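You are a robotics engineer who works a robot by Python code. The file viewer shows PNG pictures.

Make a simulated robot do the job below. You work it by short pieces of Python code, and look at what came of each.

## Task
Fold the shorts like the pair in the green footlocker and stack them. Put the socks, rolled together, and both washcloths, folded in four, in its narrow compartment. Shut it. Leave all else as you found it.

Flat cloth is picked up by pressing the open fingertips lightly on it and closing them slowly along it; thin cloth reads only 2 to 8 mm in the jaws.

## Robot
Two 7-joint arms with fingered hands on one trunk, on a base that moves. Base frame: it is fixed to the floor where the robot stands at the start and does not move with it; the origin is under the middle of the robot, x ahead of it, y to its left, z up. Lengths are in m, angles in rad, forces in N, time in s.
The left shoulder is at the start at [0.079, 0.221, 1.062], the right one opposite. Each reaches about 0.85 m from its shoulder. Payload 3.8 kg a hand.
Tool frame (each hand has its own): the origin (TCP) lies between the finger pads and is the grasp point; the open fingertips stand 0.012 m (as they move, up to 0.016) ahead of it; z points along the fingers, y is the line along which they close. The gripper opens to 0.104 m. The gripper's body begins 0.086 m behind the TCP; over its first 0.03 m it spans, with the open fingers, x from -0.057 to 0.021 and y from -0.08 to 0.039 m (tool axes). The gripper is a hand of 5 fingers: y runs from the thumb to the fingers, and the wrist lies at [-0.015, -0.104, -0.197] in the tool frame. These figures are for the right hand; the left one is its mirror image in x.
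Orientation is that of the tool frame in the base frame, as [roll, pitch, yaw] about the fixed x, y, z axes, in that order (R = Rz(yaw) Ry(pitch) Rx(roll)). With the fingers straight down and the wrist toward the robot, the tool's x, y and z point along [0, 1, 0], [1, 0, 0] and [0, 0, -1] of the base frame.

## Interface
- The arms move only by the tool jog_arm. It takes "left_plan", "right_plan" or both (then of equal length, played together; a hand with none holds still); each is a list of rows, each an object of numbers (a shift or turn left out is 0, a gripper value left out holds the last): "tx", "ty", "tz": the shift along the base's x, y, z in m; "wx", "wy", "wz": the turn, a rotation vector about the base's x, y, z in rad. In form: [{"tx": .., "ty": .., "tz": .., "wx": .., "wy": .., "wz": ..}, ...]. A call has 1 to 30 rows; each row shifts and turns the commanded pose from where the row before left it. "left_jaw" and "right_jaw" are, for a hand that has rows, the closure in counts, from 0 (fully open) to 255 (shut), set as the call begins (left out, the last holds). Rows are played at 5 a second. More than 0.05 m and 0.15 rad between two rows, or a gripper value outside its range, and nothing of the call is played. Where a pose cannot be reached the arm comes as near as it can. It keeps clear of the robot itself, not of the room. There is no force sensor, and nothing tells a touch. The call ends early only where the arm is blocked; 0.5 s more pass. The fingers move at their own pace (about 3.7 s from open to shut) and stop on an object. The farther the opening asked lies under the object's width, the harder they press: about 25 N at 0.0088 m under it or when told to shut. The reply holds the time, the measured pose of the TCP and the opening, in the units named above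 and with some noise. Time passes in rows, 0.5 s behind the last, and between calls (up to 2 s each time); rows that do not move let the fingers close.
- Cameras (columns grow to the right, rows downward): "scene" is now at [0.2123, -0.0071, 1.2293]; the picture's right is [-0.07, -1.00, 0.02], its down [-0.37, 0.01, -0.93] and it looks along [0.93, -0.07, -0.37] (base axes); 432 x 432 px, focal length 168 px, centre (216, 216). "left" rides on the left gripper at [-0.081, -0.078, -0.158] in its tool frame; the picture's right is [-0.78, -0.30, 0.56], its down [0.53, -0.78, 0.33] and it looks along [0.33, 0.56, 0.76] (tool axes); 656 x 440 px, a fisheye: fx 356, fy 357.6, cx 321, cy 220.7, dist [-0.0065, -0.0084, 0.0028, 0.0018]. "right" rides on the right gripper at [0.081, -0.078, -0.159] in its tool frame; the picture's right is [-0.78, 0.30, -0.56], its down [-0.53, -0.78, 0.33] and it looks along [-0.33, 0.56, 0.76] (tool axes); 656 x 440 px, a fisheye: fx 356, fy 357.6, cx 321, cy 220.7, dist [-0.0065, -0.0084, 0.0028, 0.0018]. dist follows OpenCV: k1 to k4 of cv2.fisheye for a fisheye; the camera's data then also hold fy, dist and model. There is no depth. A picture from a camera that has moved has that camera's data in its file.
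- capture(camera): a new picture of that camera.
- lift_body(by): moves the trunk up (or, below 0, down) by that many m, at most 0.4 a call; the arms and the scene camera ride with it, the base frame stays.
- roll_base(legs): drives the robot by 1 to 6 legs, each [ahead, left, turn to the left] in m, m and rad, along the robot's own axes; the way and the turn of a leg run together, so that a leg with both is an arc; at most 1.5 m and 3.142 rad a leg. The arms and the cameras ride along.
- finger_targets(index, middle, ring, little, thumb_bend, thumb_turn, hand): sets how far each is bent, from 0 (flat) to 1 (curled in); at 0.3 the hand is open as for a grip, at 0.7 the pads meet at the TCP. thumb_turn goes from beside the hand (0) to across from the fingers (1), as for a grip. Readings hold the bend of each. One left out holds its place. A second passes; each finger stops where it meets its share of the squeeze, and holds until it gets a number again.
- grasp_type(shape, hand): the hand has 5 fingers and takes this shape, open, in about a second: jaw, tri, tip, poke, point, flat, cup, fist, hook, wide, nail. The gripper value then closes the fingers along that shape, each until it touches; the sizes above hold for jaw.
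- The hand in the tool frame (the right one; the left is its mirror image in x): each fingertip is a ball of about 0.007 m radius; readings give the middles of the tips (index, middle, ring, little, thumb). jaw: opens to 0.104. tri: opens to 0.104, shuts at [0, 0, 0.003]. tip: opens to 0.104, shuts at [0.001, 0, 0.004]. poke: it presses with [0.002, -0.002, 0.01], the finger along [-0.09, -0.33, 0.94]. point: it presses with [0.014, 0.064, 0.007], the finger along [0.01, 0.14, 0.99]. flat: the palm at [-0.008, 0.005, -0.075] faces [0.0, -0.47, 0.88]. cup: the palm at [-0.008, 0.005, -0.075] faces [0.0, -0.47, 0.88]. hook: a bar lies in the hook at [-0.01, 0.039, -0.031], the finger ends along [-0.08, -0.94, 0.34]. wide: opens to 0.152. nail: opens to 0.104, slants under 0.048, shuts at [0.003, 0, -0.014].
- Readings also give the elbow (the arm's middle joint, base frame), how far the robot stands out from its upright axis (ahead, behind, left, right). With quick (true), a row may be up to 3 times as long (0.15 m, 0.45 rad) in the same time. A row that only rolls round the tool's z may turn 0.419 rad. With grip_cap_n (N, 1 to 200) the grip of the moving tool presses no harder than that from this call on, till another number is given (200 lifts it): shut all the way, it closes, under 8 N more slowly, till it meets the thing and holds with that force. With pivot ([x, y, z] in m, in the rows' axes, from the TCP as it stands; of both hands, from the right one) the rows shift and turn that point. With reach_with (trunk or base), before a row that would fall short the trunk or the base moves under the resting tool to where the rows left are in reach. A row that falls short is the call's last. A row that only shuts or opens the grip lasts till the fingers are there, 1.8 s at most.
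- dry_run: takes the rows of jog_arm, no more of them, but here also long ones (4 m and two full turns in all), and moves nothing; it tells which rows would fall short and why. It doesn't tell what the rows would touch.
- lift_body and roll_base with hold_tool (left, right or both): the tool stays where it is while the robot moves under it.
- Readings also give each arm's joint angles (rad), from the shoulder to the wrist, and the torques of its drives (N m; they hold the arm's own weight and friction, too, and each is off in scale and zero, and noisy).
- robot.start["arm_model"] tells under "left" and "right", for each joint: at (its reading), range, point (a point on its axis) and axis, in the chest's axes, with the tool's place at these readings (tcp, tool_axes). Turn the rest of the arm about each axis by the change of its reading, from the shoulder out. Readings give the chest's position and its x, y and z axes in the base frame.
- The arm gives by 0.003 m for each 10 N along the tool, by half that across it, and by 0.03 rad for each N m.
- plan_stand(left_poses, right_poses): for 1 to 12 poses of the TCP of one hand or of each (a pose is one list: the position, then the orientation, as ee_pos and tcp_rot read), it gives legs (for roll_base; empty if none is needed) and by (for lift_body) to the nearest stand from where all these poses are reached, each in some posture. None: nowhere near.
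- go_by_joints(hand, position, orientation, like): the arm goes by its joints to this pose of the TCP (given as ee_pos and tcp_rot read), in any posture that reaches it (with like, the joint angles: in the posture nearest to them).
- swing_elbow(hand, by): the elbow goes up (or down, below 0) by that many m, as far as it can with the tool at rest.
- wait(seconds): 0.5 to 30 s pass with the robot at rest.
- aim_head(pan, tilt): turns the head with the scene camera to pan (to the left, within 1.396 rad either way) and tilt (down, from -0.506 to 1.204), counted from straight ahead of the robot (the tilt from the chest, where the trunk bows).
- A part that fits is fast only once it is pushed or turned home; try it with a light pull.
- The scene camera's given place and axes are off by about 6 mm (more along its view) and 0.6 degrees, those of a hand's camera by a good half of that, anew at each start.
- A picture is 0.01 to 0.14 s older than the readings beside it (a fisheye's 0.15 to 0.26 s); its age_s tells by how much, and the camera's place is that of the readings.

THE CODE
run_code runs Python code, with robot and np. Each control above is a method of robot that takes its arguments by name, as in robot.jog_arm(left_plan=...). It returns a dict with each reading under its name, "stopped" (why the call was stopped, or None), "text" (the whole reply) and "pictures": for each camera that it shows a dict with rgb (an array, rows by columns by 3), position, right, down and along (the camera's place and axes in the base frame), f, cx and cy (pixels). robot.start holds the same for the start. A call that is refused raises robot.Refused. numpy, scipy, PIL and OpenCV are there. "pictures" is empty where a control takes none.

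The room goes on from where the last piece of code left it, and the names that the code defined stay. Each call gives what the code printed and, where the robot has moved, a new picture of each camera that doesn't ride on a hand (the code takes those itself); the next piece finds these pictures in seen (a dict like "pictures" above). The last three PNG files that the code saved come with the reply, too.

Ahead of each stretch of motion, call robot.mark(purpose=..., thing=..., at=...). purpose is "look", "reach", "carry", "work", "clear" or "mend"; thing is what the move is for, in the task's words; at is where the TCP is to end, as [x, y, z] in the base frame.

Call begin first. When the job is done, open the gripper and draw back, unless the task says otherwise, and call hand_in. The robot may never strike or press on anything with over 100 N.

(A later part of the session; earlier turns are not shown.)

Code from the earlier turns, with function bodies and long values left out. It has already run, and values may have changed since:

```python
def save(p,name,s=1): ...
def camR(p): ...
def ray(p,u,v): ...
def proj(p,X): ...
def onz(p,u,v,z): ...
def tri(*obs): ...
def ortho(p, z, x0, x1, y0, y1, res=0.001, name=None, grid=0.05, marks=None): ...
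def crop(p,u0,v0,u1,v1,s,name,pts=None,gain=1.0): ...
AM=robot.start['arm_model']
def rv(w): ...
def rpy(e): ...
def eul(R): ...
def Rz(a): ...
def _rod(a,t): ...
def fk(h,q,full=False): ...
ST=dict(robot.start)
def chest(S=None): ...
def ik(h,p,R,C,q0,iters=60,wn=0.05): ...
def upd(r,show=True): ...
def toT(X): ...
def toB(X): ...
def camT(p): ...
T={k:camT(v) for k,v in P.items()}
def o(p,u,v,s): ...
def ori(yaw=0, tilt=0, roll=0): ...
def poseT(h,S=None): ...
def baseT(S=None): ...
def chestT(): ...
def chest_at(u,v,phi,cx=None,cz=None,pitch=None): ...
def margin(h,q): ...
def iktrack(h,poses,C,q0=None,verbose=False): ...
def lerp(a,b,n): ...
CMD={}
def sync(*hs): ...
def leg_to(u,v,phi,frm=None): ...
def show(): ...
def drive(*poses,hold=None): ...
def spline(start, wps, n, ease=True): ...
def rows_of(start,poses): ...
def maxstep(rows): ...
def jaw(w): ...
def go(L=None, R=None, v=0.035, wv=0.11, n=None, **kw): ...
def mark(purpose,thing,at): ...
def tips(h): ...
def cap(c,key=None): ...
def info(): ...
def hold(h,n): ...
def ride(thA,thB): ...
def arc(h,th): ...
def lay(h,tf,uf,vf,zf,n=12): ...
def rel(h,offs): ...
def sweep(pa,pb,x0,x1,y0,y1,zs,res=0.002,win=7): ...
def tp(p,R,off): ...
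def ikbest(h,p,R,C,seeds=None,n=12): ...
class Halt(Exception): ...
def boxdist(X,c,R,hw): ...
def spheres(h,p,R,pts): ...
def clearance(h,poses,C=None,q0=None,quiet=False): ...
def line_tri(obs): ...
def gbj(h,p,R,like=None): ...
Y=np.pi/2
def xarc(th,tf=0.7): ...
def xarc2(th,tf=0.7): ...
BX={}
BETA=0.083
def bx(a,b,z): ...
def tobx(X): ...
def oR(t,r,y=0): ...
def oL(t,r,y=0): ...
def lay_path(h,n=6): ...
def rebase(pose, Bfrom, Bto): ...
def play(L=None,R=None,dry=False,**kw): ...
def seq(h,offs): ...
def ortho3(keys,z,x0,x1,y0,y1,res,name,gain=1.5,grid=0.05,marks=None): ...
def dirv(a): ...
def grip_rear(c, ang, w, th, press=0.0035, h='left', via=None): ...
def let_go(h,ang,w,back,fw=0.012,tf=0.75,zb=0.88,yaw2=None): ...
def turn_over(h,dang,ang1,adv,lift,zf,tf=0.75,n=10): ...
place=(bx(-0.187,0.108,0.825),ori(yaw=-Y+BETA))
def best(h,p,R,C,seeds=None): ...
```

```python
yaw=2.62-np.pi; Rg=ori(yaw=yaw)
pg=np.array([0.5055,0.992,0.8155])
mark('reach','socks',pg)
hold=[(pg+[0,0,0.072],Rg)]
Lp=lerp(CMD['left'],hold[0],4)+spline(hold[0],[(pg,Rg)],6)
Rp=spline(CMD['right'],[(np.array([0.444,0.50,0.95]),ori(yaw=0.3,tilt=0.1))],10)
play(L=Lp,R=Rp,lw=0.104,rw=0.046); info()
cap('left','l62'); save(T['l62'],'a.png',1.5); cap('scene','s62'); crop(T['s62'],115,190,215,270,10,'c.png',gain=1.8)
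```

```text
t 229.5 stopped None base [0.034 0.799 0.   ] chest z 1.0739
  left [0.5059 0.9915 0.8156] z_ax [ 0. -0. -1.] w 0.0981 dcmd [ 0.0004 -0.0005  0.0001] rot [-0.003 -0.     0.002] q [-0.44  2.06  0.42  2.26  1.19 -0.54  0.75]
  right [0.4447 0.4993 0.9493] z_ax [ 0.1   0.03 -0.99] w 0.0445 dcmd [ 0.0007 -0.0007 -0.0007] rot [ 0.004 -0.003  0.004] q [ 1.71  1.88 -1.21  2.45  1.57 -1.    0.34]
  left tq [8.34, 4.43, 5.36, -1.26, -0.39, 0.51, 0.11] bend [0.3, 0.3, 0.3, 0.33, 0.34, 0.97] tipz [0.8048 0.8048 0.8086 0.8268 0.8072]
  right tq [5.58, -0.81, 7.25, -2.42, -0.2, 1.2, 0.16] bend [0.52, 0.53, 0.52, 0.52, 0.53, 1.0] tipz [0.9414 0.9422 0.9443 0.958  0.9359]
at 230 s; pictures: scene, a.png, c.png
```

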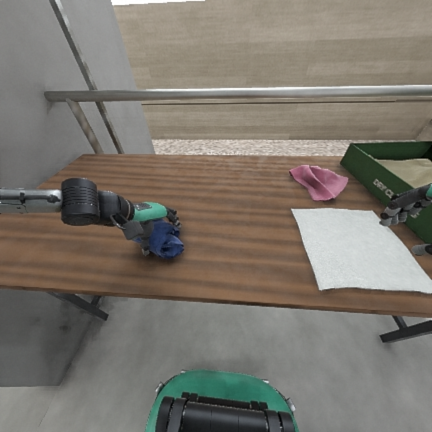

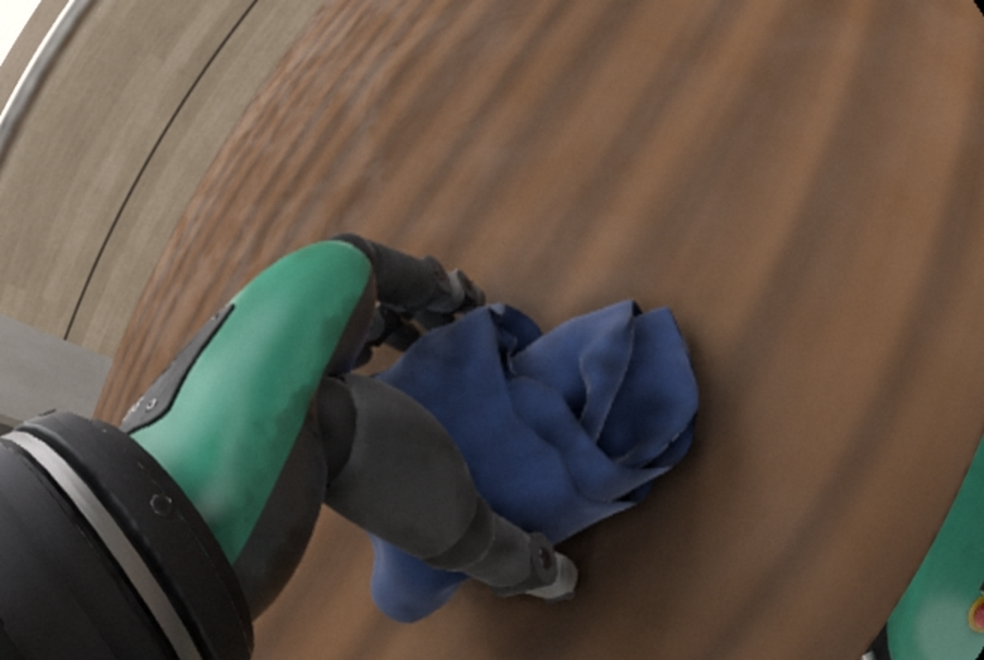

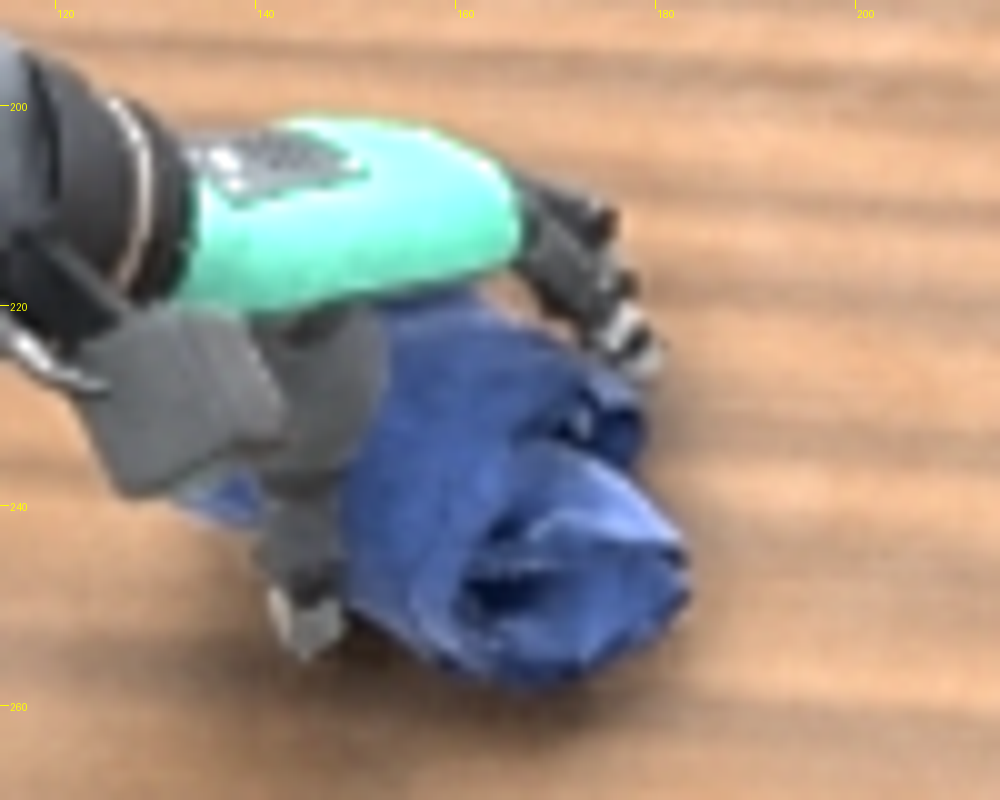

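```python
b=(pg+[0,0,-0.001],Rg)
play(L=lerp(CMD['left'],b,2)+[b]*13,lw=0.008); info()
cap('left','l63'); save(T['l63'],'a.png',1.5); cap('scene','s63'); crop(T['s63'],115,190,215,270,10,'c.png',gain=1.8)
```

```text
t 233.2 stopped None base [0.034 0.799 0.   ] chest z 1.0739
  left [0.5062 0.9915 0.8153] z_ax [ 0. -0. -1.] w 0.009 dcmd [ 0.0007 -0.0005  0.0008] rot [-0.003 -0.     0.002] q [-0.44  2.06  0.42  2.26  1.19 -0.54  0.75]
  right [0.4449 0.4993 0.9488] z_ax [ 0.1   0.03 -0.99] w 0.0445 dcmd [ 0.0009 -0.0007 -0.0012] rot [ 0.004 -0.003  0.004] q [ 1.71  1.88 -1.21  2.45  1.57 -0.99  0.34]
  left tq [8.33, 4.71, 4.33, -0.44, -0.19, 0.35, 0.05] bend [0.64, 0.65, 0.69, 0.7, 0.66, 1.0] tipz [0.8035 0.8044 0.8068 0.8207 0.8057]
  right tq [6.24, -0.06, 7.75, -2.32, -0.11, 1.1, 0.09] bend [0.52, 0.53, 0.52, 0.52, 0.53, 1.0] tipz [0.9409 0.9417 0.9438 0.9575 0.9354]
at 233 s; pictures: scene, a.png, c.png
```

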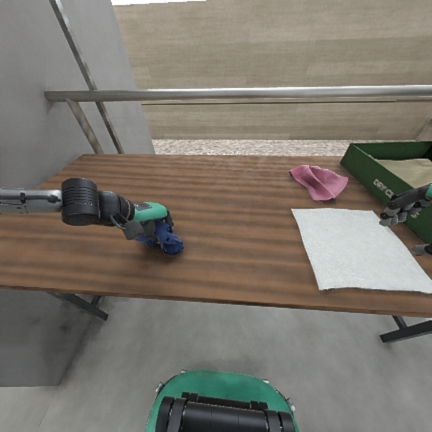

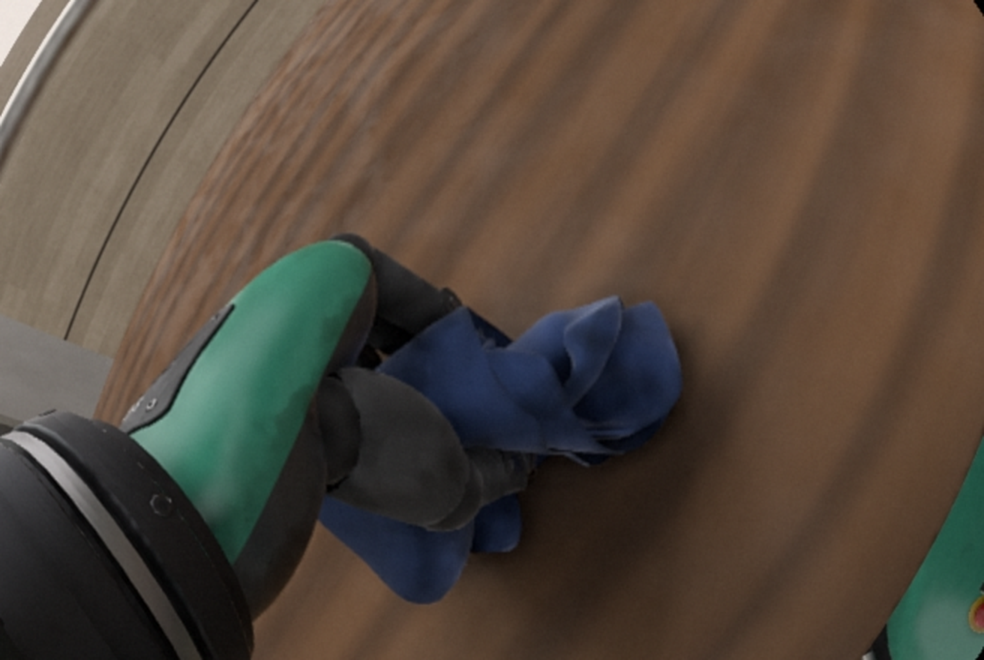

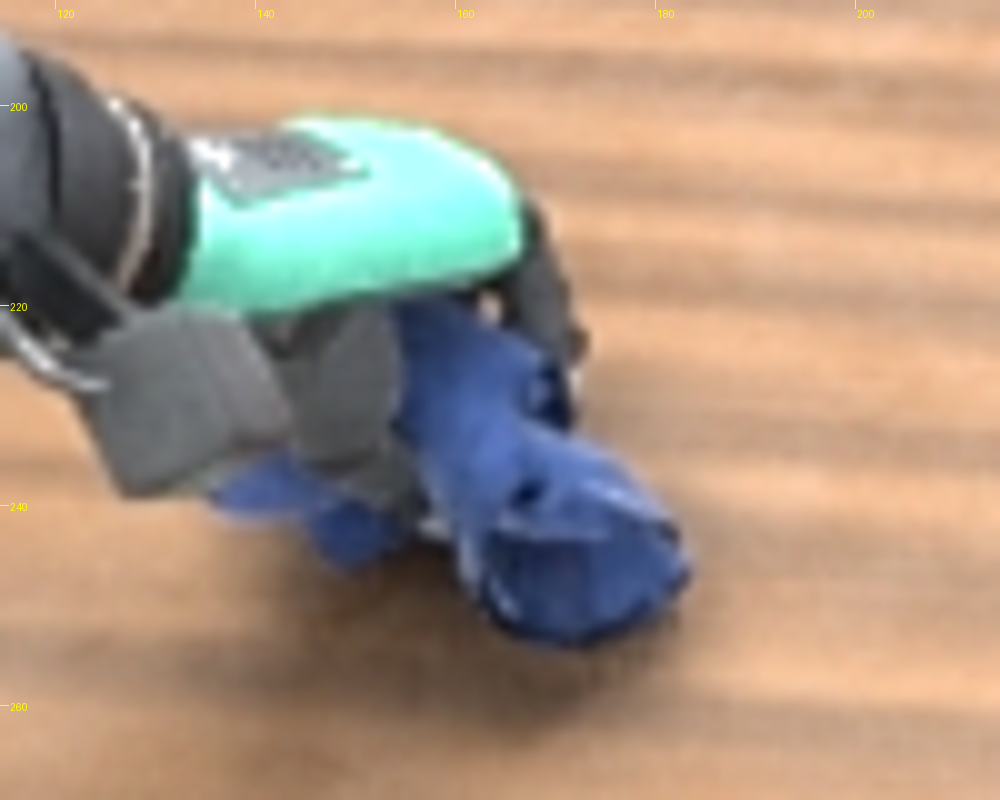

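```python
mark('carry','socks',bx(-0.187,0.108,0.83))
go(L=[(pg+[0.002,-0.003,0.04],Rg),(np.array([0.54,0.90,0.93]),ori(yaw=-0.85)),(np.array([0.555,0.77,0.96]),ori(yaw=-1.25))],lw=0.004,v=0.03)
cap('left','l64'); save(T['l64'],'a.png',1.5); cap('right','r64'); save(T['r64'],'b.png',1.5); cap('scene','s64'); crop(T['s64'],130,120,290,240,6,'c.png',gain=1.8)
```

```text
Traceback (most recent call last):
  File "code104", line 2, in <module>
    go(L=[(pg+[0.002,-0.003,0.04],Rg),(np.array([0.54,0.90,0.93]),ori(yaw=-0.85)),(np.array([0.555,0.77,0.96]),ori(yaw=-1.25))],lw=0.004,v=0.03)
    ~~^^^^^^^^^^^^^^^^^^^^^^^^^^^^^^^^^^^^^^^^^^^^^^^^^^^^^^^^^^^^^^^^^^^^^^^^^^^^^^^^^^^^^^^^^^^^^^^^^^^^^^^^^^^^^^^^^^^^^^^^^^^^^^^^^^^^^^^^^^
  File "code12", line 67, in go
    return play(L=spline(CMD['left'],L,n) if L else None,R=spline(CMD['right'],R,n) if R else None,**kw)
  File "code57", line 9, in play
    if not t.startswith('every row is in reach'): raise Halt(t[:700])
                                                  ^^^^^^^^^^^^^^^^^^^
Halt: left hand would fall short: row 18 (row 18: joint 2 at its end (1 is at the shoulder); short by 0.004 m and 0.017 rad; another posture of the arm reaches the last pose; with reach_with the robot looks for a place from which the rows are in reach)
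left fingertips at the last pose, as now bent (base frame): [[0.413, 0.841, 0.955], [0.428, 0.849, 0.956], [0.44, 0.861, 0.959], [0.454, 0.868, 0.972], [0.404, 0.867, 0.957]]
at 233 s; pictures: scene
```

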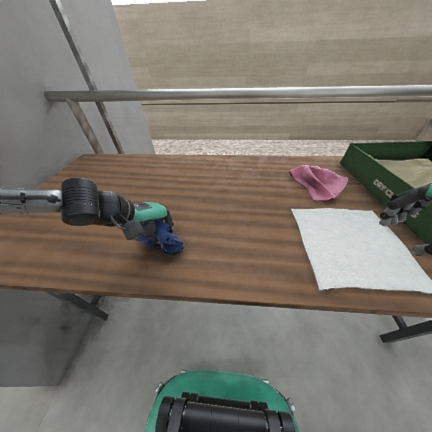

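```python
print(ST['left_elbow'] if 'left_elbow' in ST else [k for k in ST])
for t in [0.3,0.5,0.7]:
    ps=spline(CMD['left'],[(pg+[0.002,-0.003,0.04],ori(yaw=yaw,tilt=t*0.5)),(np.array([0.54,0.95,0.92]),ori(yaw=-0.7,tilt=t)),(np.array([0.58,0.80,0.96]),ori(yaw=-1.1,tilt=t*0.5)),(np.array([0.58,0.66,1.0]),ori(yaw=-1.4))],24)
    print(t,robot.dry_run(left_plan=rows_of(CMD['left'],ps))['text'][:250])
    clearance('left',ps)
```

```text
[-0.0031, 1.292, 1.1609]
0.3 left hand would fall short: row 17, 18, 19, 20, 21, 22, 23, 24 (row 17: joint 2 at its end (1 is at the shoulder); short by 0.017 m and 0.035 rad; another posture of the arm reaches the last pose; with reach_with the robot looks for a place from whic
left near: {} ikerr 0.113 margin 0.00 qend [-0.89  2.57  1.31  1.6   2.03 -0.69 -0.17]
0.5 left hand would fall short: row 18, 19, 20, 21, 22, 23, 24 (row 18: joint 2 at its end (1 is at the shoulder); short by 0.019 m and 0.052 rad; another posture of the arm reaches the last pose; with reach_with the robot looks for a place from which th
left near: {'table': (0.059, 'knuckles')} ikerr 0.126 margin 0.00 qend [-0.89  2.57  1.33  1.57 -1.13  0.73  2.95]
0.7 every row is in reach
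left fingertips at the last pose, as now bent (base frame): [[0.455, 0.737, 0.995], [0.471, 0.743, 0.996], [0.485, 0.753, 0.999], [0.499, 0.757, 1.012], [0.45, 0.764, 0.997]]
left near: {'table': (0.058, 'knuckles')} ikerr 0.130 margin 0.00 qend [-1.12  2.57  1.63  1.53 -1.37  0.92  3.  ]
at 233 s; pictures: scene
```

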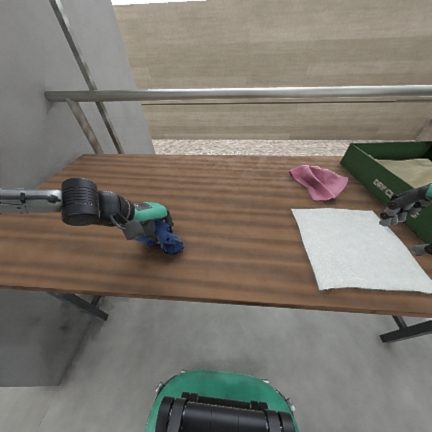

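```python
r=robot.swing_elbow(hand='left',by=-0.2); upd(r,False); show(); print(ST['left_elbow'])
ps=spline(CMD['left'],[(pg+[0.002,-0.003,0.04],Rg),(np.array([0.54,0.90,0.93]),ori(yaw=-0.85)),(np.array([0.555,0.77,0.96]),ori(yaw=-1.25))],13)
clearance('left',ps)
play(L=ps,lw=0.004)
cap('left','l64'); save(T['l64'],'a.png',1.5); cap('right','r64'); save(T['r64'],'b.png',1.5); cap('scene','s64'); crop(T['s64'],130,120,290,240,6,'c.png',gain=1.8)
```

```text
t 234.8 stopped None base [0.034 0.799 0.   ] chest z 1.0716
  left [0.506  0.9916 0.8151] z_ax [ 0.  0. -1.] w 0.0086 dcmd [ 0.0005 -0.0004  0.0006] rot [ 0.002 -0.001  0.004] q [-1.06  1.82  1.12  2.26  1.16 -0.81  0.57]
  right [0.445  0.4993 0.949 ] z_ax [ 0.1   0.03 -0.99] w 0.0445 dcmd [ 0.001  -0.0007 -0.001 ] rot [ 0.004 -0.003  0.004] q [ 1.72  1.88 -1.2   2.45  1.58 -1.    0.33]
[-0.0242, 1.3129, 1.0749]
left near: {} ikerr 0.001 margin 0.00 qend [-1.08  2.57  1.54  1.67  1.89 -1.01 -0.17]
Traceback (most recent call last):
  File "code106", line 4, in <module>
    play(L=ps,lw=0.004)
    ~~~~^^^^^^^^^^^^^^^
  File "code57", line 9, in play
    if not t.startswith('every row is in reach'): raise Halt(t[:700])
                                                  ^^^^^^^^^^^^^^^^^^^
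Halt: left hand would fall short: row 13 (row 13: joint 2 at its end (1 is at the shoulder); short by 0.005 m and 0.017 rad; another posture of the arm reaches the last pose; with reach_with the robot looks for a place from which the rows are in reach)
left fingertips at the last pose, as now bent (base frame): [[0.413, 0.841, 0.956], [0.428, 0.85, 0.956], [0.44, 0.862, 0.959], [0.454, 0.869, 0.972], [0.404, 0.869, 0.956]]
at 235 s; pictures: scene
```

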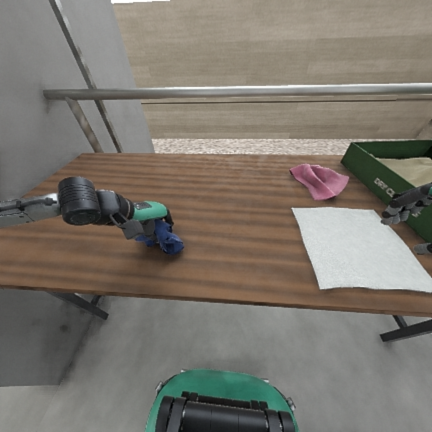

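```python
C=chestT()
for lift in [np.array([0.51,0.985,0.93]),np.array([0.50,1.0,0.92])]:
  q0=iktrack('left',lerp(CMD['left'],(lift,Rg),5),C)[-1][0]
  for tgt,yw in [(np.array([0.555,0.77,0.96]),-1.25),(np.array([0.52,0.80,0.96]),-1.25)]:
    q1,ep,er,pts=ik('left',tgt,ori(yaw=yw),C,[1.7,0.6,-1.4,1.4,1.8,-1.1,0.0],iters=120)
    print(q0.round(2),q1.round(2),round(ep,4))
    for s in np.linspace(0,1,7):
        Pp,Rt,pts,axs=fk('left',q0+(q1-q0)*s,True); print('   ',(C[1]@Pp+C[0]).round(3),(C[1]@Rt)[:,2].round(2),'elbow',(C[1]@pts[3]+C[0]).round(2))
for t in [0.5,0.7]:
    ps=spline(CMD['left'],[(pg+[0.002,-0.003,0.04],ori(yaw=yaw,tilt=t*0.5)),(np.array([0.54,0.95,0.92]),ori(yaw=-0.7,tilt=t)),(np.array([0.58,0.80,0.96]),ori(yaw=-1.1,tilt=t*0.5)),(np.array([0.58,0.66,1.0]),ori(yaw=-1.4))],24)
    print(t,robot.dry_run(left_plan=rows_of(CMD['left'],ps))['text'][:250])
```

```text
[-0.58  1.88  0.99  2.24  1.54 -0.96  0.48] [ 1.85  0.55 -1.35  1.67  1.71 -1.17 -0.13] 0.0
    [0.51  0.985 0.93 ] [ 0. -0. -1.] elbow [0.2  1.29 1.13]
    [0.53  1.079 0.94 ] [ 0.03 -0.09 -1.  ] elbow [0.15 1.31 1.09]
    [0.541 1.104 0.928] [ 0.03 -0.26 -0.97] elbow [0.14 1.31 1.03]
    [0.562 1.053 0.917] [-0.01 -0.41 -0.91] elbow [0.18 1.29 0.97]
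    [0.578 0.949 0.929] [-0.08 -0.45 -0.89] elbow [0.25 1.26 0.96]
    [0.57  0.839 0.951] [-0.12 -0.3  -0.95] elbow [0.33 1.21 1.  ]
    [0.555 0.77  0.96 ] [ 0. -0. -1.] elbow [0.37 1.15 1.08]
[-0.58  1.88  0.99  2.24  1.54 -0.96  0.48] [ 1.84  0.7  -1.33  1.86  1.72 -1.17 -0.08] 0.0
    [0.51  0.985 0.93 ] [ 0. -0. -1.] elbow [0.2  1.29 1.13]
    [0.523 1.067 0.94 ] [ 0.02 -0.07 -1.  ] elbow [0.15 1.31 1.1 ]
    [0.528 1.086 0.933] [ 0.02 -0.21 -0.98] elbow [0.14 1.31 1.04]
    [0.541 1.041 0.928] [-0.01 -0.35 -0.94] elbow [0.17 1.3  0.99]
    [0.549 0.953 0.939] [-0.06 -0.39 -0.92] elbow [0.23 1.27 0.98]
    [0.537 0.859 0.956] [-0.09 -0.27 -0.96] elbow [0.3  1.23 1.  ]
    [0.52 0.8  0.96] [ 0. -0. -1.] elbow [0.35 1.19 1.08]
[-0.57  1.79  0.96  2.28  1.52 -0.98  0.44] [ 1.85  0.55 -1.35  1.67  1.71 -1.17 -0.13] 0.0
    [0.5  1.   0.92] [-0. -0. -1.] elbow [0.19 1.3  1.11]
    [0.52  1.078 0.927] [ 0.02 -0.1  -0.99] elbow [0.14 1.31 1.07]
    [0.534 1.091 0.917] [ 0.02 -0.28 -0.96] elbow [0.14 1.31 1.01]
    [0.558 1.035 0.912] [-0.02 -0.42 -0.91] elbow [0.18 1.29 0.96]
    [0.573 0.935 0.928] [-0.09 -0.44 -0.89] elbow [0.26 1.25 0.95]
    [0.566 0.832 0.95 ] [-0.12 -0.3  -0.95] elbow [0.33 1.2  1.  ]
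    [0.555 0.77  0.96 ] [ 0. -0. -1.] elbow [0.37 1.15 1.08]
[-0.57  1.79  0.96  2.28  1.52 -0.98  0.44] [ 1.84  0.7  -1.33  1.86  1.72 -1.17 -0.08] 0.0
    [0.5  1.   0.92] [-0. -0. -1.] elbow [0.19 1.3  1.11]
    [0.513 1.066 0.927] [ 0.01 -0.08 -1.  ] elbow [0.14 1.31 1.08]
    [0.522 1.074 0.923] [ 0.01 -0.23 -0.97] elbow [0.14 1.31 1.03]
    [0.536 1.025 0.923] [-0.01 -0.36 -0.93] elbow [0.17 1.29 0.98]
    [0.544 0.94  0.938] [-0.07 -0.39 -0.92] elbow [0.24 1.27 0.97]
    [0.533 0.853 0.956] [-0.09 -0.26 -0.96] elbow [0.31 1.23 1.  ]
    [0.52 0.8  0.96] [ 0. -0. -1.] elbow [0.35 1.19 1.08]
0.5 left hand would fall short: row 18, 19, 20, 21, 22, 23, 24 (row 18: joint 2 at its end (1 is at the shoulder); short by 0.019 m and 0.052 rad; another posture of the arm reaches the last pose; with reach_with the robot looks for a place from which th
0.7 every row is in reach
left fingertips at the last pose, as now bent (base frame): [[0.455, 0.737, 0.996], [0.47, 0.744, 0.996], [0.485, 0.754, 0.999], [0.499, 0.758, 1.012], [0.45, 0.766, 0.996]]
at 235 s; pictures: scene
```

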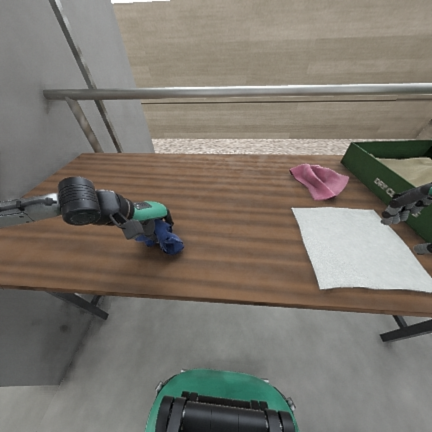

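```python
go(L=[(np.array([0.51,0.985,0.93]),Rg)],lw=0.004,v=0.03,quiet=True)
gbj('left',np.array([0.555,0.77,0.96]),ori(yaw=-1.25),like=[1.85,0.55,-1.35,1.67,1.71,-1.17,-0.13])
cap('left','l64'); save(T['l64'],'a.png',1.5); cap('right','r64'); save(T['r64'],'b.png',1.5); cap('scene','s64'); crop(T['s64'],130,120,290,240,6,'c.png',gain=1.8)
```

```text
Traceback (most recent call last):
  File "code108", line 2, in <module>
    gbj('left',np.array([0.555,0.77,0.96]),ori(yaw=-1.25),like=[1.85,0.55,-1.35,1.67,1.71,-1.17,-0.13])
    ~~~^^^^^^^^^^^^^^^^^^^^^^^^^^^^^^^^^^^^^^^^^^^^^^^^^^^^^^^^^^^^^^^^^^^^^^^^^^^^^^^^^^^^^^^^^^^^^^^^
  File "code44", line 15, in gbj
    r=robot.go_by_joints(**a); upd(r,False); sync(h); show()
Refused: it found no way there; nothing moved
at 237 s; pictures: scene
```

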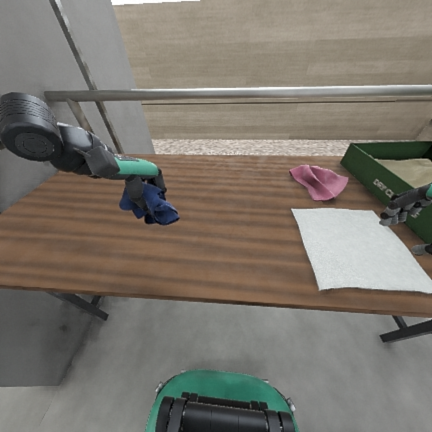

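```python
show(); print(ST['left_elbow'])
cap('left','l64'); save(T['l64'],'a.png',1.5); cap('scene','s64'); crop(T['s64'],90,140,210,240,8,'c.png',gain=1.8)
C=chestT(); q0=np.array(ST['left_joint angles'])
for tgt,yw in [(np.array([0.555,0.77,0.96]),-1.25)]:
    q1,ep,er,pts=ik('left',tgt,ori(yaw=yw),C,[1.7,0.6,-1.4,1.4,1.8,-1.1,0.0],iters=120)
    for s in np.linspace(0,1,7):
        Pp,Rt,pts,axs=fk('left',q0+(q1-q0)*s,True); print('   ',(C[1]@Pp+C[0]).round(3),(C[1]@Rt)[:,2].round(2),'elbow',(C[1]@pts[3]+C[0]).round(2))
for t in [0,0.3,0.5,0.7]:
    ps=spline(CMD['left'],[(np.array([0.54,0.95,0.93]),ori(yaw=-0.7,tilt=t)),(np.array([0.58,0.80,0.96]),ori(yaw=-1.1,tilt=t*0.5)),(np.array([0.58,0.66,1.0]),ori(yaw=-1.4))],24)
    print(t,robot.dry_run(left_plan=rows_of(CMD['left'],ps))['text'][:250])
```

```text
t 236.7 stopped None base [0.034 0.799 0.   ] chest z 1.0735
  left [0.5105 0.9845 0.9303] z_ax [ 0. -0. -1.] w 0.0065 dcmd [ 0.0005 -0.0005  0.0003] rot [-0.001 -0.001  0.002] q [-0.68  1.86  1.09  2.24  1.52 -0.99  0.48]
  right [0.445  0.4994 0.9488] z_ax [ 0.1   0.03 -0.99] w 0.0445 dcmd [ 0.001  -0.0006 -0.0012] rot [ 0.004 -0.003  0.004] q [ 1.69  1.89 -1.19  2.45  1.57 -0.99  0.34]
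[-0.025, 1.308, 1.1189]
    [0.51  0.984 0.931] [ 0. -0. -1.] elbow [0.2  1.29 1.12]
    [0.529 1.083 0.94 ] [ 0.02 -0.08 -1.  ] elbow [0.15 1.31 1.09]
    [0.538 1.112 0.926] [ 0.03 -0.25 -0.97] elbow [0.13 1.31 1.03]
    [0.56  1.06  0.914] [-0.01 -0.41 -0.91] elbow [0.17 1.29 0.97]
    [0.577 0.954 0.926] [-0.09 -0.45 -0.89] elbow [0.25 1.26 0.96]
    [0.57 0.84 0.95] [-0.12 -0.31 -0.94] elbow [0.32 1.21 0.99]
    [0.555 0.77  0.96 ] [ 0. -0. -1.] elbow [0.37 1.15 1.08]
0 left hand would fall short: row 15, 16, 17, 18, 19, 20, 21, 22, 23, 24 (row 15: joint 2 at its end (1 is at the shoulder); short by 0.02 m and 0.035 rad; another posture of the arm reaches the last pose; with reach_with the robot looks for a place fr
0.3 left hand would fall short: row 17, 18, 19, 20, 21, 22, 23, 24 (row 17: joint 2 at its end (1 is at the shoulder); short by 0.02 m and 0.052 rad; another posture of the arm reaches the last pose; with reach_with the robot looks for a place from which
0.5 left hand would fall short: row 18, 19, 20, 21, 22, 23, 24 (row 18: joint 1, 2 at its end (1 is at the shoulder); short by 0.02 m and 0.052 rad; another posture of the arm reaches the last pose; with reach_with the robot looks for a place from which 
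0.7 left hand would fall short: row 19, 20, 21, 22, 23, 24 (row 19: joint 1, 2 at its end (1 is at the shoulder); short by 0.022 m and 0.07 rad; another posture of the arm reaches the last pose; with reach_with the robot looks for a place from which the
at 237 s; pictures: scene, a.png, c.png
```

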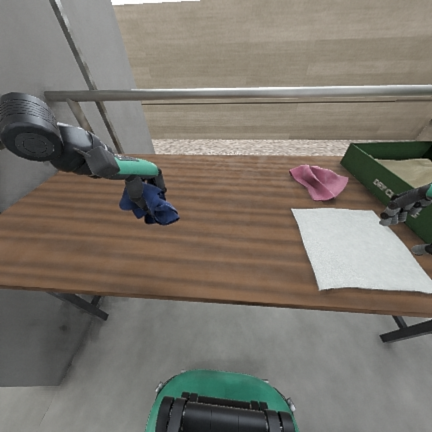

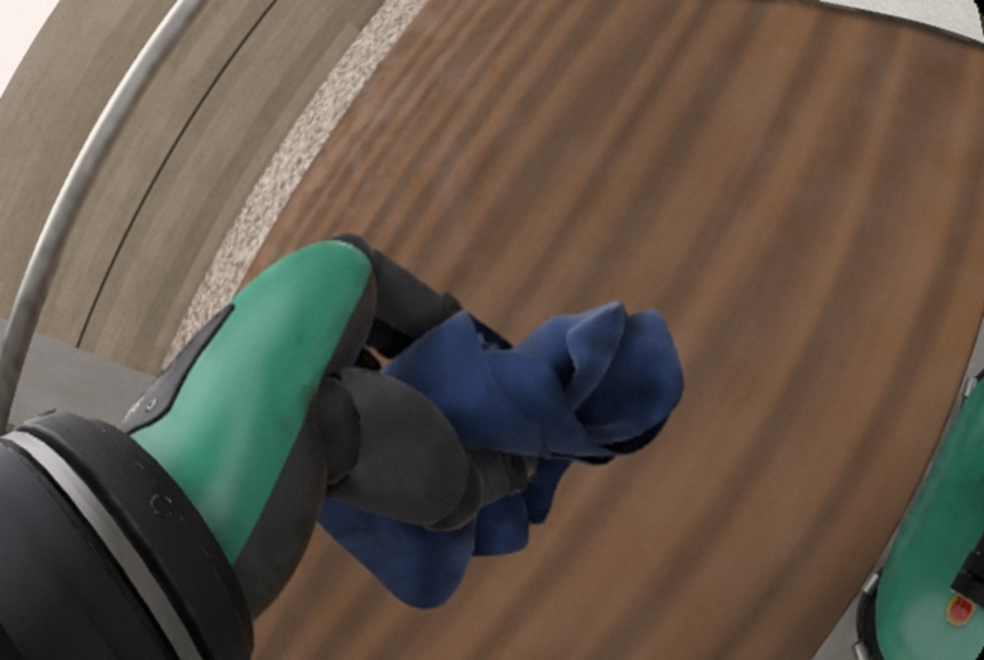

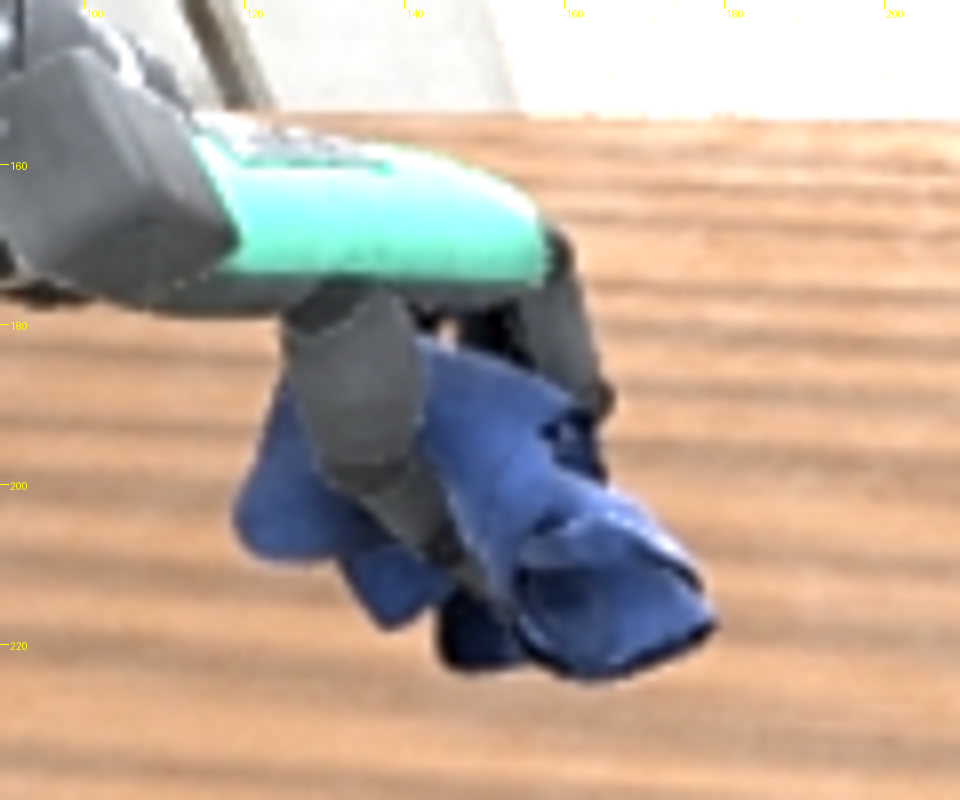

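```python
done=False
for tgt,yw in [([0.56,0.78,0.99],-1.2),([0.58,0.82,0.96],-1.0),([0.60,0.86,0.96],-0.8),([0.56,0.90,0.96],-0.8),([0.62,0.92,0.96],-0.5)]:
    q1,ep,er,pts=ik('left',np.array(tgt),ori(yaw=yw),C,[1.5,0.6,-1.2,1.4,1.6,-1.1,0.0],iters=120)
    try:
        gbj('left',np.array(tgt),ori(yaw=yw),like=q1); done=True; break
    except robot.Refused as e: print(tgt,yw,q1.round(2),e)
print(done)
```

```text
[0.56, 0.78, 0.99] -1.2 [ 1.76  0.52 -1.15  1.65  1.6  -1.32 -0.08] it found no way there; nothing moved
[0.58, 0.82, 0.96] -1.0 [ 1.71  0.64 -1.19  1.72  1.5  -1.26  0.06] it found no way there; nothing moved
[0.6, 0.86, 0.96] -0.8 [ 1.73  0.72 -1.2   1.74  1.43 -1.26  0.2 ] it found no way there; nothing moved
[0.56, 0.9, 0.96] -0.8 [ 1.69  0.91 -1.15  1.93  1.48 -1.26  0.21] it found no way there; nothing moved
[0.62, 0.92, 0.96] -0.5 [ 1.75  0.83 -1.22  1.77  1.32 -1.28  0.43] it found no way there; nothing moved
False
at 237 s; pictures: scene
```

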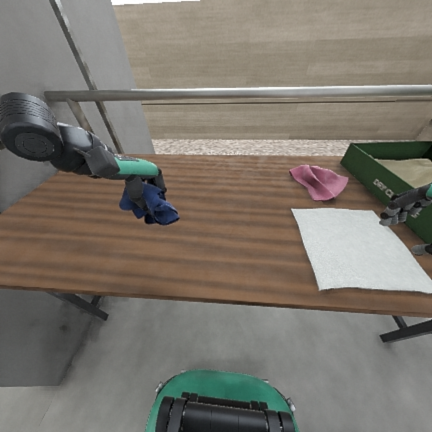

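```python
p0=CMD['left'][0]
for du,dv,dz in [(0,0.1,0),(0,0.15,0),(0,0.2,0),(0,0.28,0),(0.03,0.38,0)]:
    a=(p0+[du,dv,dz],Rg)
    ps=lerp(CMD['left'],a,8)+spline(a,[(np.array([0.58,0.90,0.96]),ori(yaw=-0.9)),(np.array([0.58,0.66,1.0]),ori(yaw=-1.4))],20)
    print(dv,robot.dry_run(left_plan=rows_of(CMD['left'],ps))['text'][:200].split('\n')[0])
    res=iktrack('left',ps,C); print('  ',res[7][0].round(2),res[-1][0].round(2))
```

```text
0.1 left hand would fall short: row 21, 22, 23, 24, 25, 26, 27, 28 (row 21: joint 2 at its end (1 is at the shoulder); short by 0.005 m and 0.017 rad; another posture of the arm reaches the last pose; wit
   [-0.36  1.61  0.79  2.15  1.64 -1.07  0.1 ] [-1.13  2.57  1.65  1.52  1.77 -0.94 -0.08]
0.15 every row is in reach
   [-0.34  1.5   0.81  2.06  1.67 -1.15 -0.07] [-0.91  2.57  1.35  1.53  2.   -0.77 -0.14]
0.2 every row is in reach
   [-0.33  1.43  0.83  1.95  1.7  -1.22 -0.24] [-1.13  2.57  1.64  1.52  1.77 -0.93 -0.08]
0.28 every row is in reach
   [-0.31  1.41  0.85  1.73  1.77 -1.3  -0.48] [-0.9   2.57  1.33  1.56  2.01 -0.74 -0.15]
0.38 every row is in reach
   [-0.4   1.66  0.74  1.23  2.08 -1.25 -0.86] [-1.15  2.57  1.68  1.51  1.75 -0.96 -0.08]
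at 237 s; pictures: scene
```

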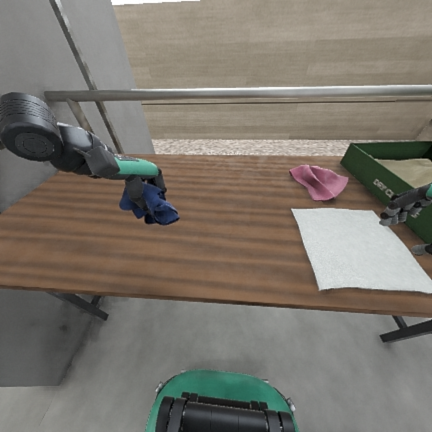

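```python
drive((0.02,0.59,0),hold='left')
print(ST['left_elbow'])
```

```text
t 242.9 stopped None base [0.017 0.591 0.003] chest z 1.0734
  left [0.5097 0.9897 0.9301] z_ax [ 0. -0. -1.] w 0.0065 dcmd [0. 0. 0.] rot [0. 0. 0.] q [-0.57  1.5   1.02  1.88  1.76 -1.16 -0.28]
  right [0.4326 0.2949 0.9485] z_ax [ 0.1   0.04 -0.99] w 0.0445 dcmd [0. 0. 0.] rot [0. 0. 0.] q [ 1.69  1.89 -1.19  2.45  1.57 -0.99  0.34]
[-0.0868, 1.11, 1.0568]
at 243 s; pictures: scene
```

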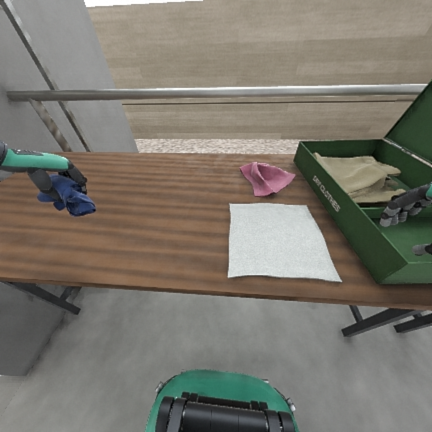

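```python
cap('scene','s65'); cap('right','r65'); save(T['r65'],'b.png',1.5)
B1=baseT(); B2=(0.0,0.42,0)
above=(bx(-0.187,0.108,0.96),ori(yaw=-Y+BETA))
a=rebase(above,B2,B1)
for mid in [([0.55,0.72,0.96],-0.8,0.0),([0.55,0.75,0.94],-0.7,0.3),([0.56,0.80,0.93],-0.5,0.5)]:
    ps=spline(CMD['left'],[(np.array(mid[0]),ori(yaw=mid[1],tilt=mid[2])),a],24)
    print(robot.dry_run(left_plan=rows_of(CMD['left'],ps))['text'][:300].split('\n')[0])
ortho3(['s65'],0.802,0.34,0.98,0.24,0.70,0.0008,'a.png',gain=1.1)
crop(T['s65'],230,150,310,205,12,'c.png',gain=1.2)
```

```text
every row is in reach
every row is in reach
every row is in reach
at 243 s; pictures: scene, b.png, a.png, c.png
```

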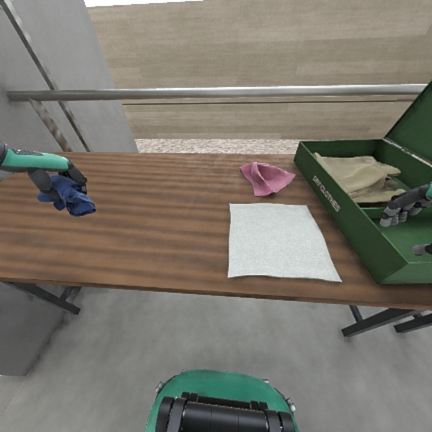

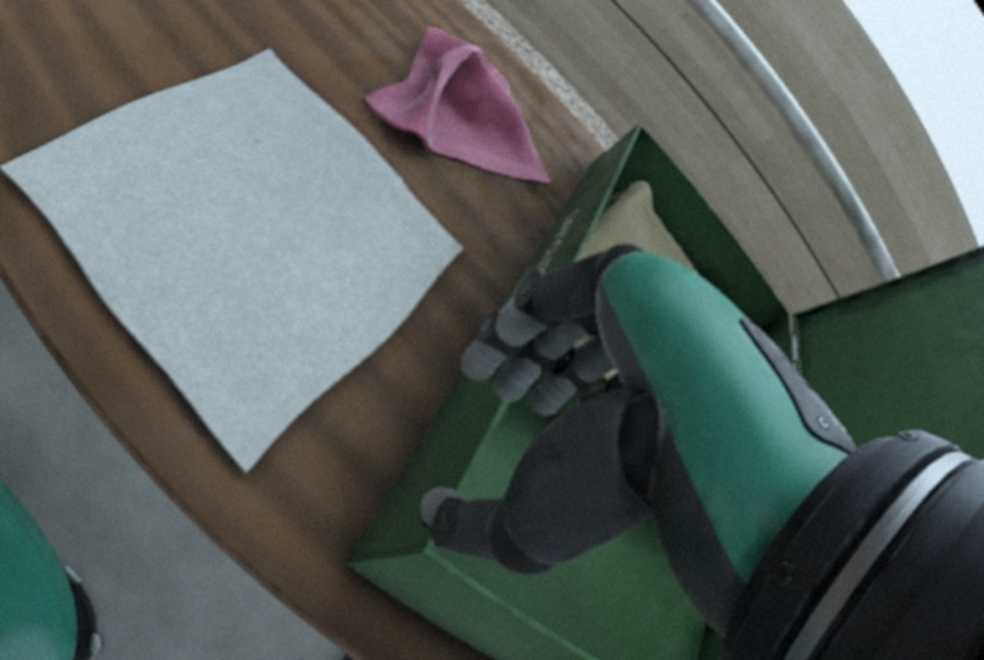

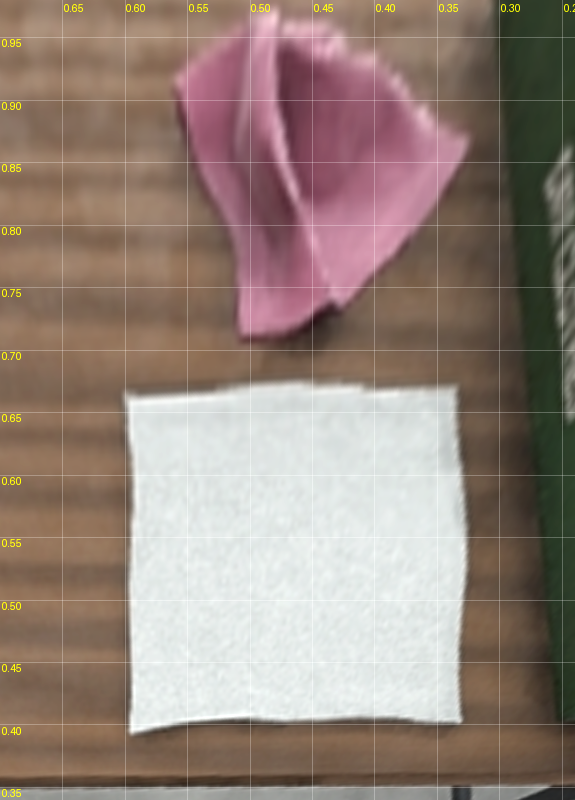

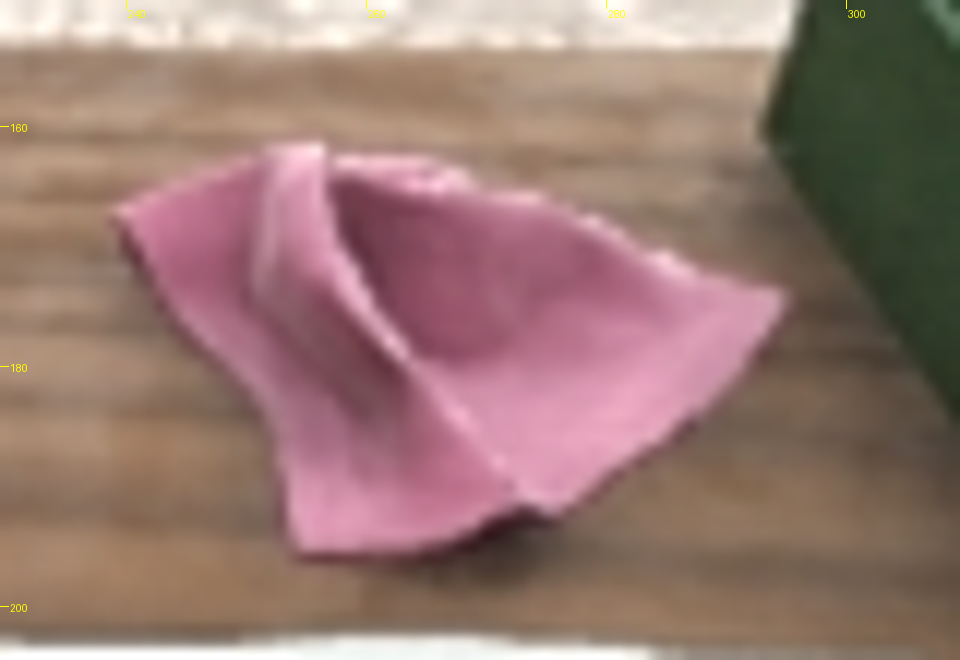

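```python
drive((-0.02,0.39,0))
upd(robot.aim_head(pan=-0.15,tilt=0.6),False)
above=(bx(-0.184,0.105,0.965),ori(yaw=-Y+BETA))
ps=spline(CMD['left'],[(np.array([0.52,0.53,0.955]),ori(yaw=-0.75,tilt=0.25)),above],20)
play(L=ps); print(ST['left_elbow'])
cap('scene','s66'); cap('right','r66'); cap('left','l66')
crop(T['r66'],0,0,656,440,1.5,'a.png',pts=BX,gain=1.5); crop(T['l66'],0,0,656,440,1.5,'b.png',pts=BX,gain=1.5); crop(T['s66'],200,80,400,280,4.5,'c.png',pts=BX,gain=1.4)
```

```text
t 250.5 stopped None base [-0.02   0.394  0.   ] chest z 1.0734
  left [0.4736 0.7904 0.9296] z_ax [ 0. -0. -1.] w 0.0065 dcmd [0. 0. 0.] rot [0. 0. 0.] q [-0.57  1.5   1.02  1.88  1.76 -1.16 -0.28]
  right [0.3954 0.0957 0.9486] z_ax [ 0.1   0.04 -0.99] w 0.0445 dcmd [0. 0. 0.] rot [0. 0. 0.] q [ 1.69  1.89 -1.19  2.45  1.58 -0.99  0.34]
t 257.3 stopped None base [-0.02   0.394  0.   ] chest z 1.0731
  left [0.5176 0.1999 0.965 ] z_ax [-0. -0. -1.] w 0.0065 dcmd [-0.0003 -0.0005  0.    ] rot [-0.002  0.002  0.005] q [ 1.71 -0.11 -1.05  1.04  1.46 -1.37 -0.41]
  right [0.3951 0.0954 0.9487] z_ax [ 0.1   0.04 -0.99] w 0.0445 dcmd [-0.0002 -0.0003  0.0001] rot [0. 0. 0.] q [ 1.69  1.89 -1.19  2.45  1.58 -0.99  0.34]
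[0.2419, 0.61, 1.048]
Traceback (most recent call last):
  File "code114", line 7, in <module>
    crop(T['r66'],0,0,656,440,1.5,'a.png',pts=BX,gain=1.5); crop(T['l66'],0,0,656,440,1.5,'b.png',pts=BX,gain=1.5); crop(T['s66'],200,80,400,280,4.5,'c.png',pts=BX,gain=1.4)
    ~~~~^^^^^^^^^^^^^^^^^^^^^^^^^^^^^^^^^^^^^^^^^^^^^^^^^^
  File "code3", line 61, in crop
    u,v=proj(p,X); x=(u-u0+0.5)*s;y=(v-v0+0.5)*s; d.ellipse([x-3,y-3,x+3,y+3],outline=(255,0,0))
        ~~~~^^^^^
  File "code3", line 17, in proj
    X=np.asarray(X,float); c=(X-p['position'])@camR(p)
ValueError: could not convert string to float: 'FL'
at 258 s; pictures: scene
```

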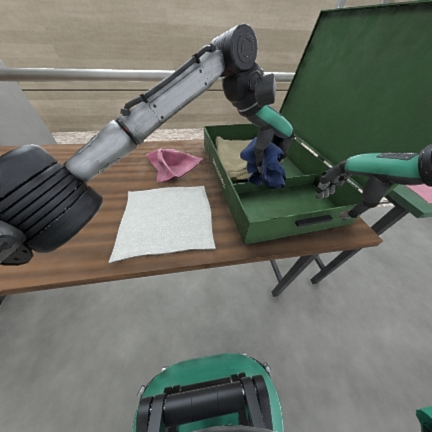

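```python
def boxpts():
    P=[]
    for a in np.linspace(-0.286,0.286,15): P+= [bx(a,0.175,0.89),bx(a,-0.175,0.89)]
    for b in np.linspace(-0.175,0.175,9): P+= [bx(-0.286,b,0.89),bx(0.286,b,0.89),bx(-0.089,b,0.848)]
    return P
crop(T['r66'],0,0,656,440,1.5,'a.png',pts=boxpts(),gain=1.5); crop(T['l66'],0,0,656,440,1.5,'b.png',pts=boxpts(),gain=1.5); crop(T['s66'],180,80,400,280,4.5,'c.png',pts=boxpts(),gain=1.4)
```

```text
at 258 s; pictures: a.png, b.png, c.png
```

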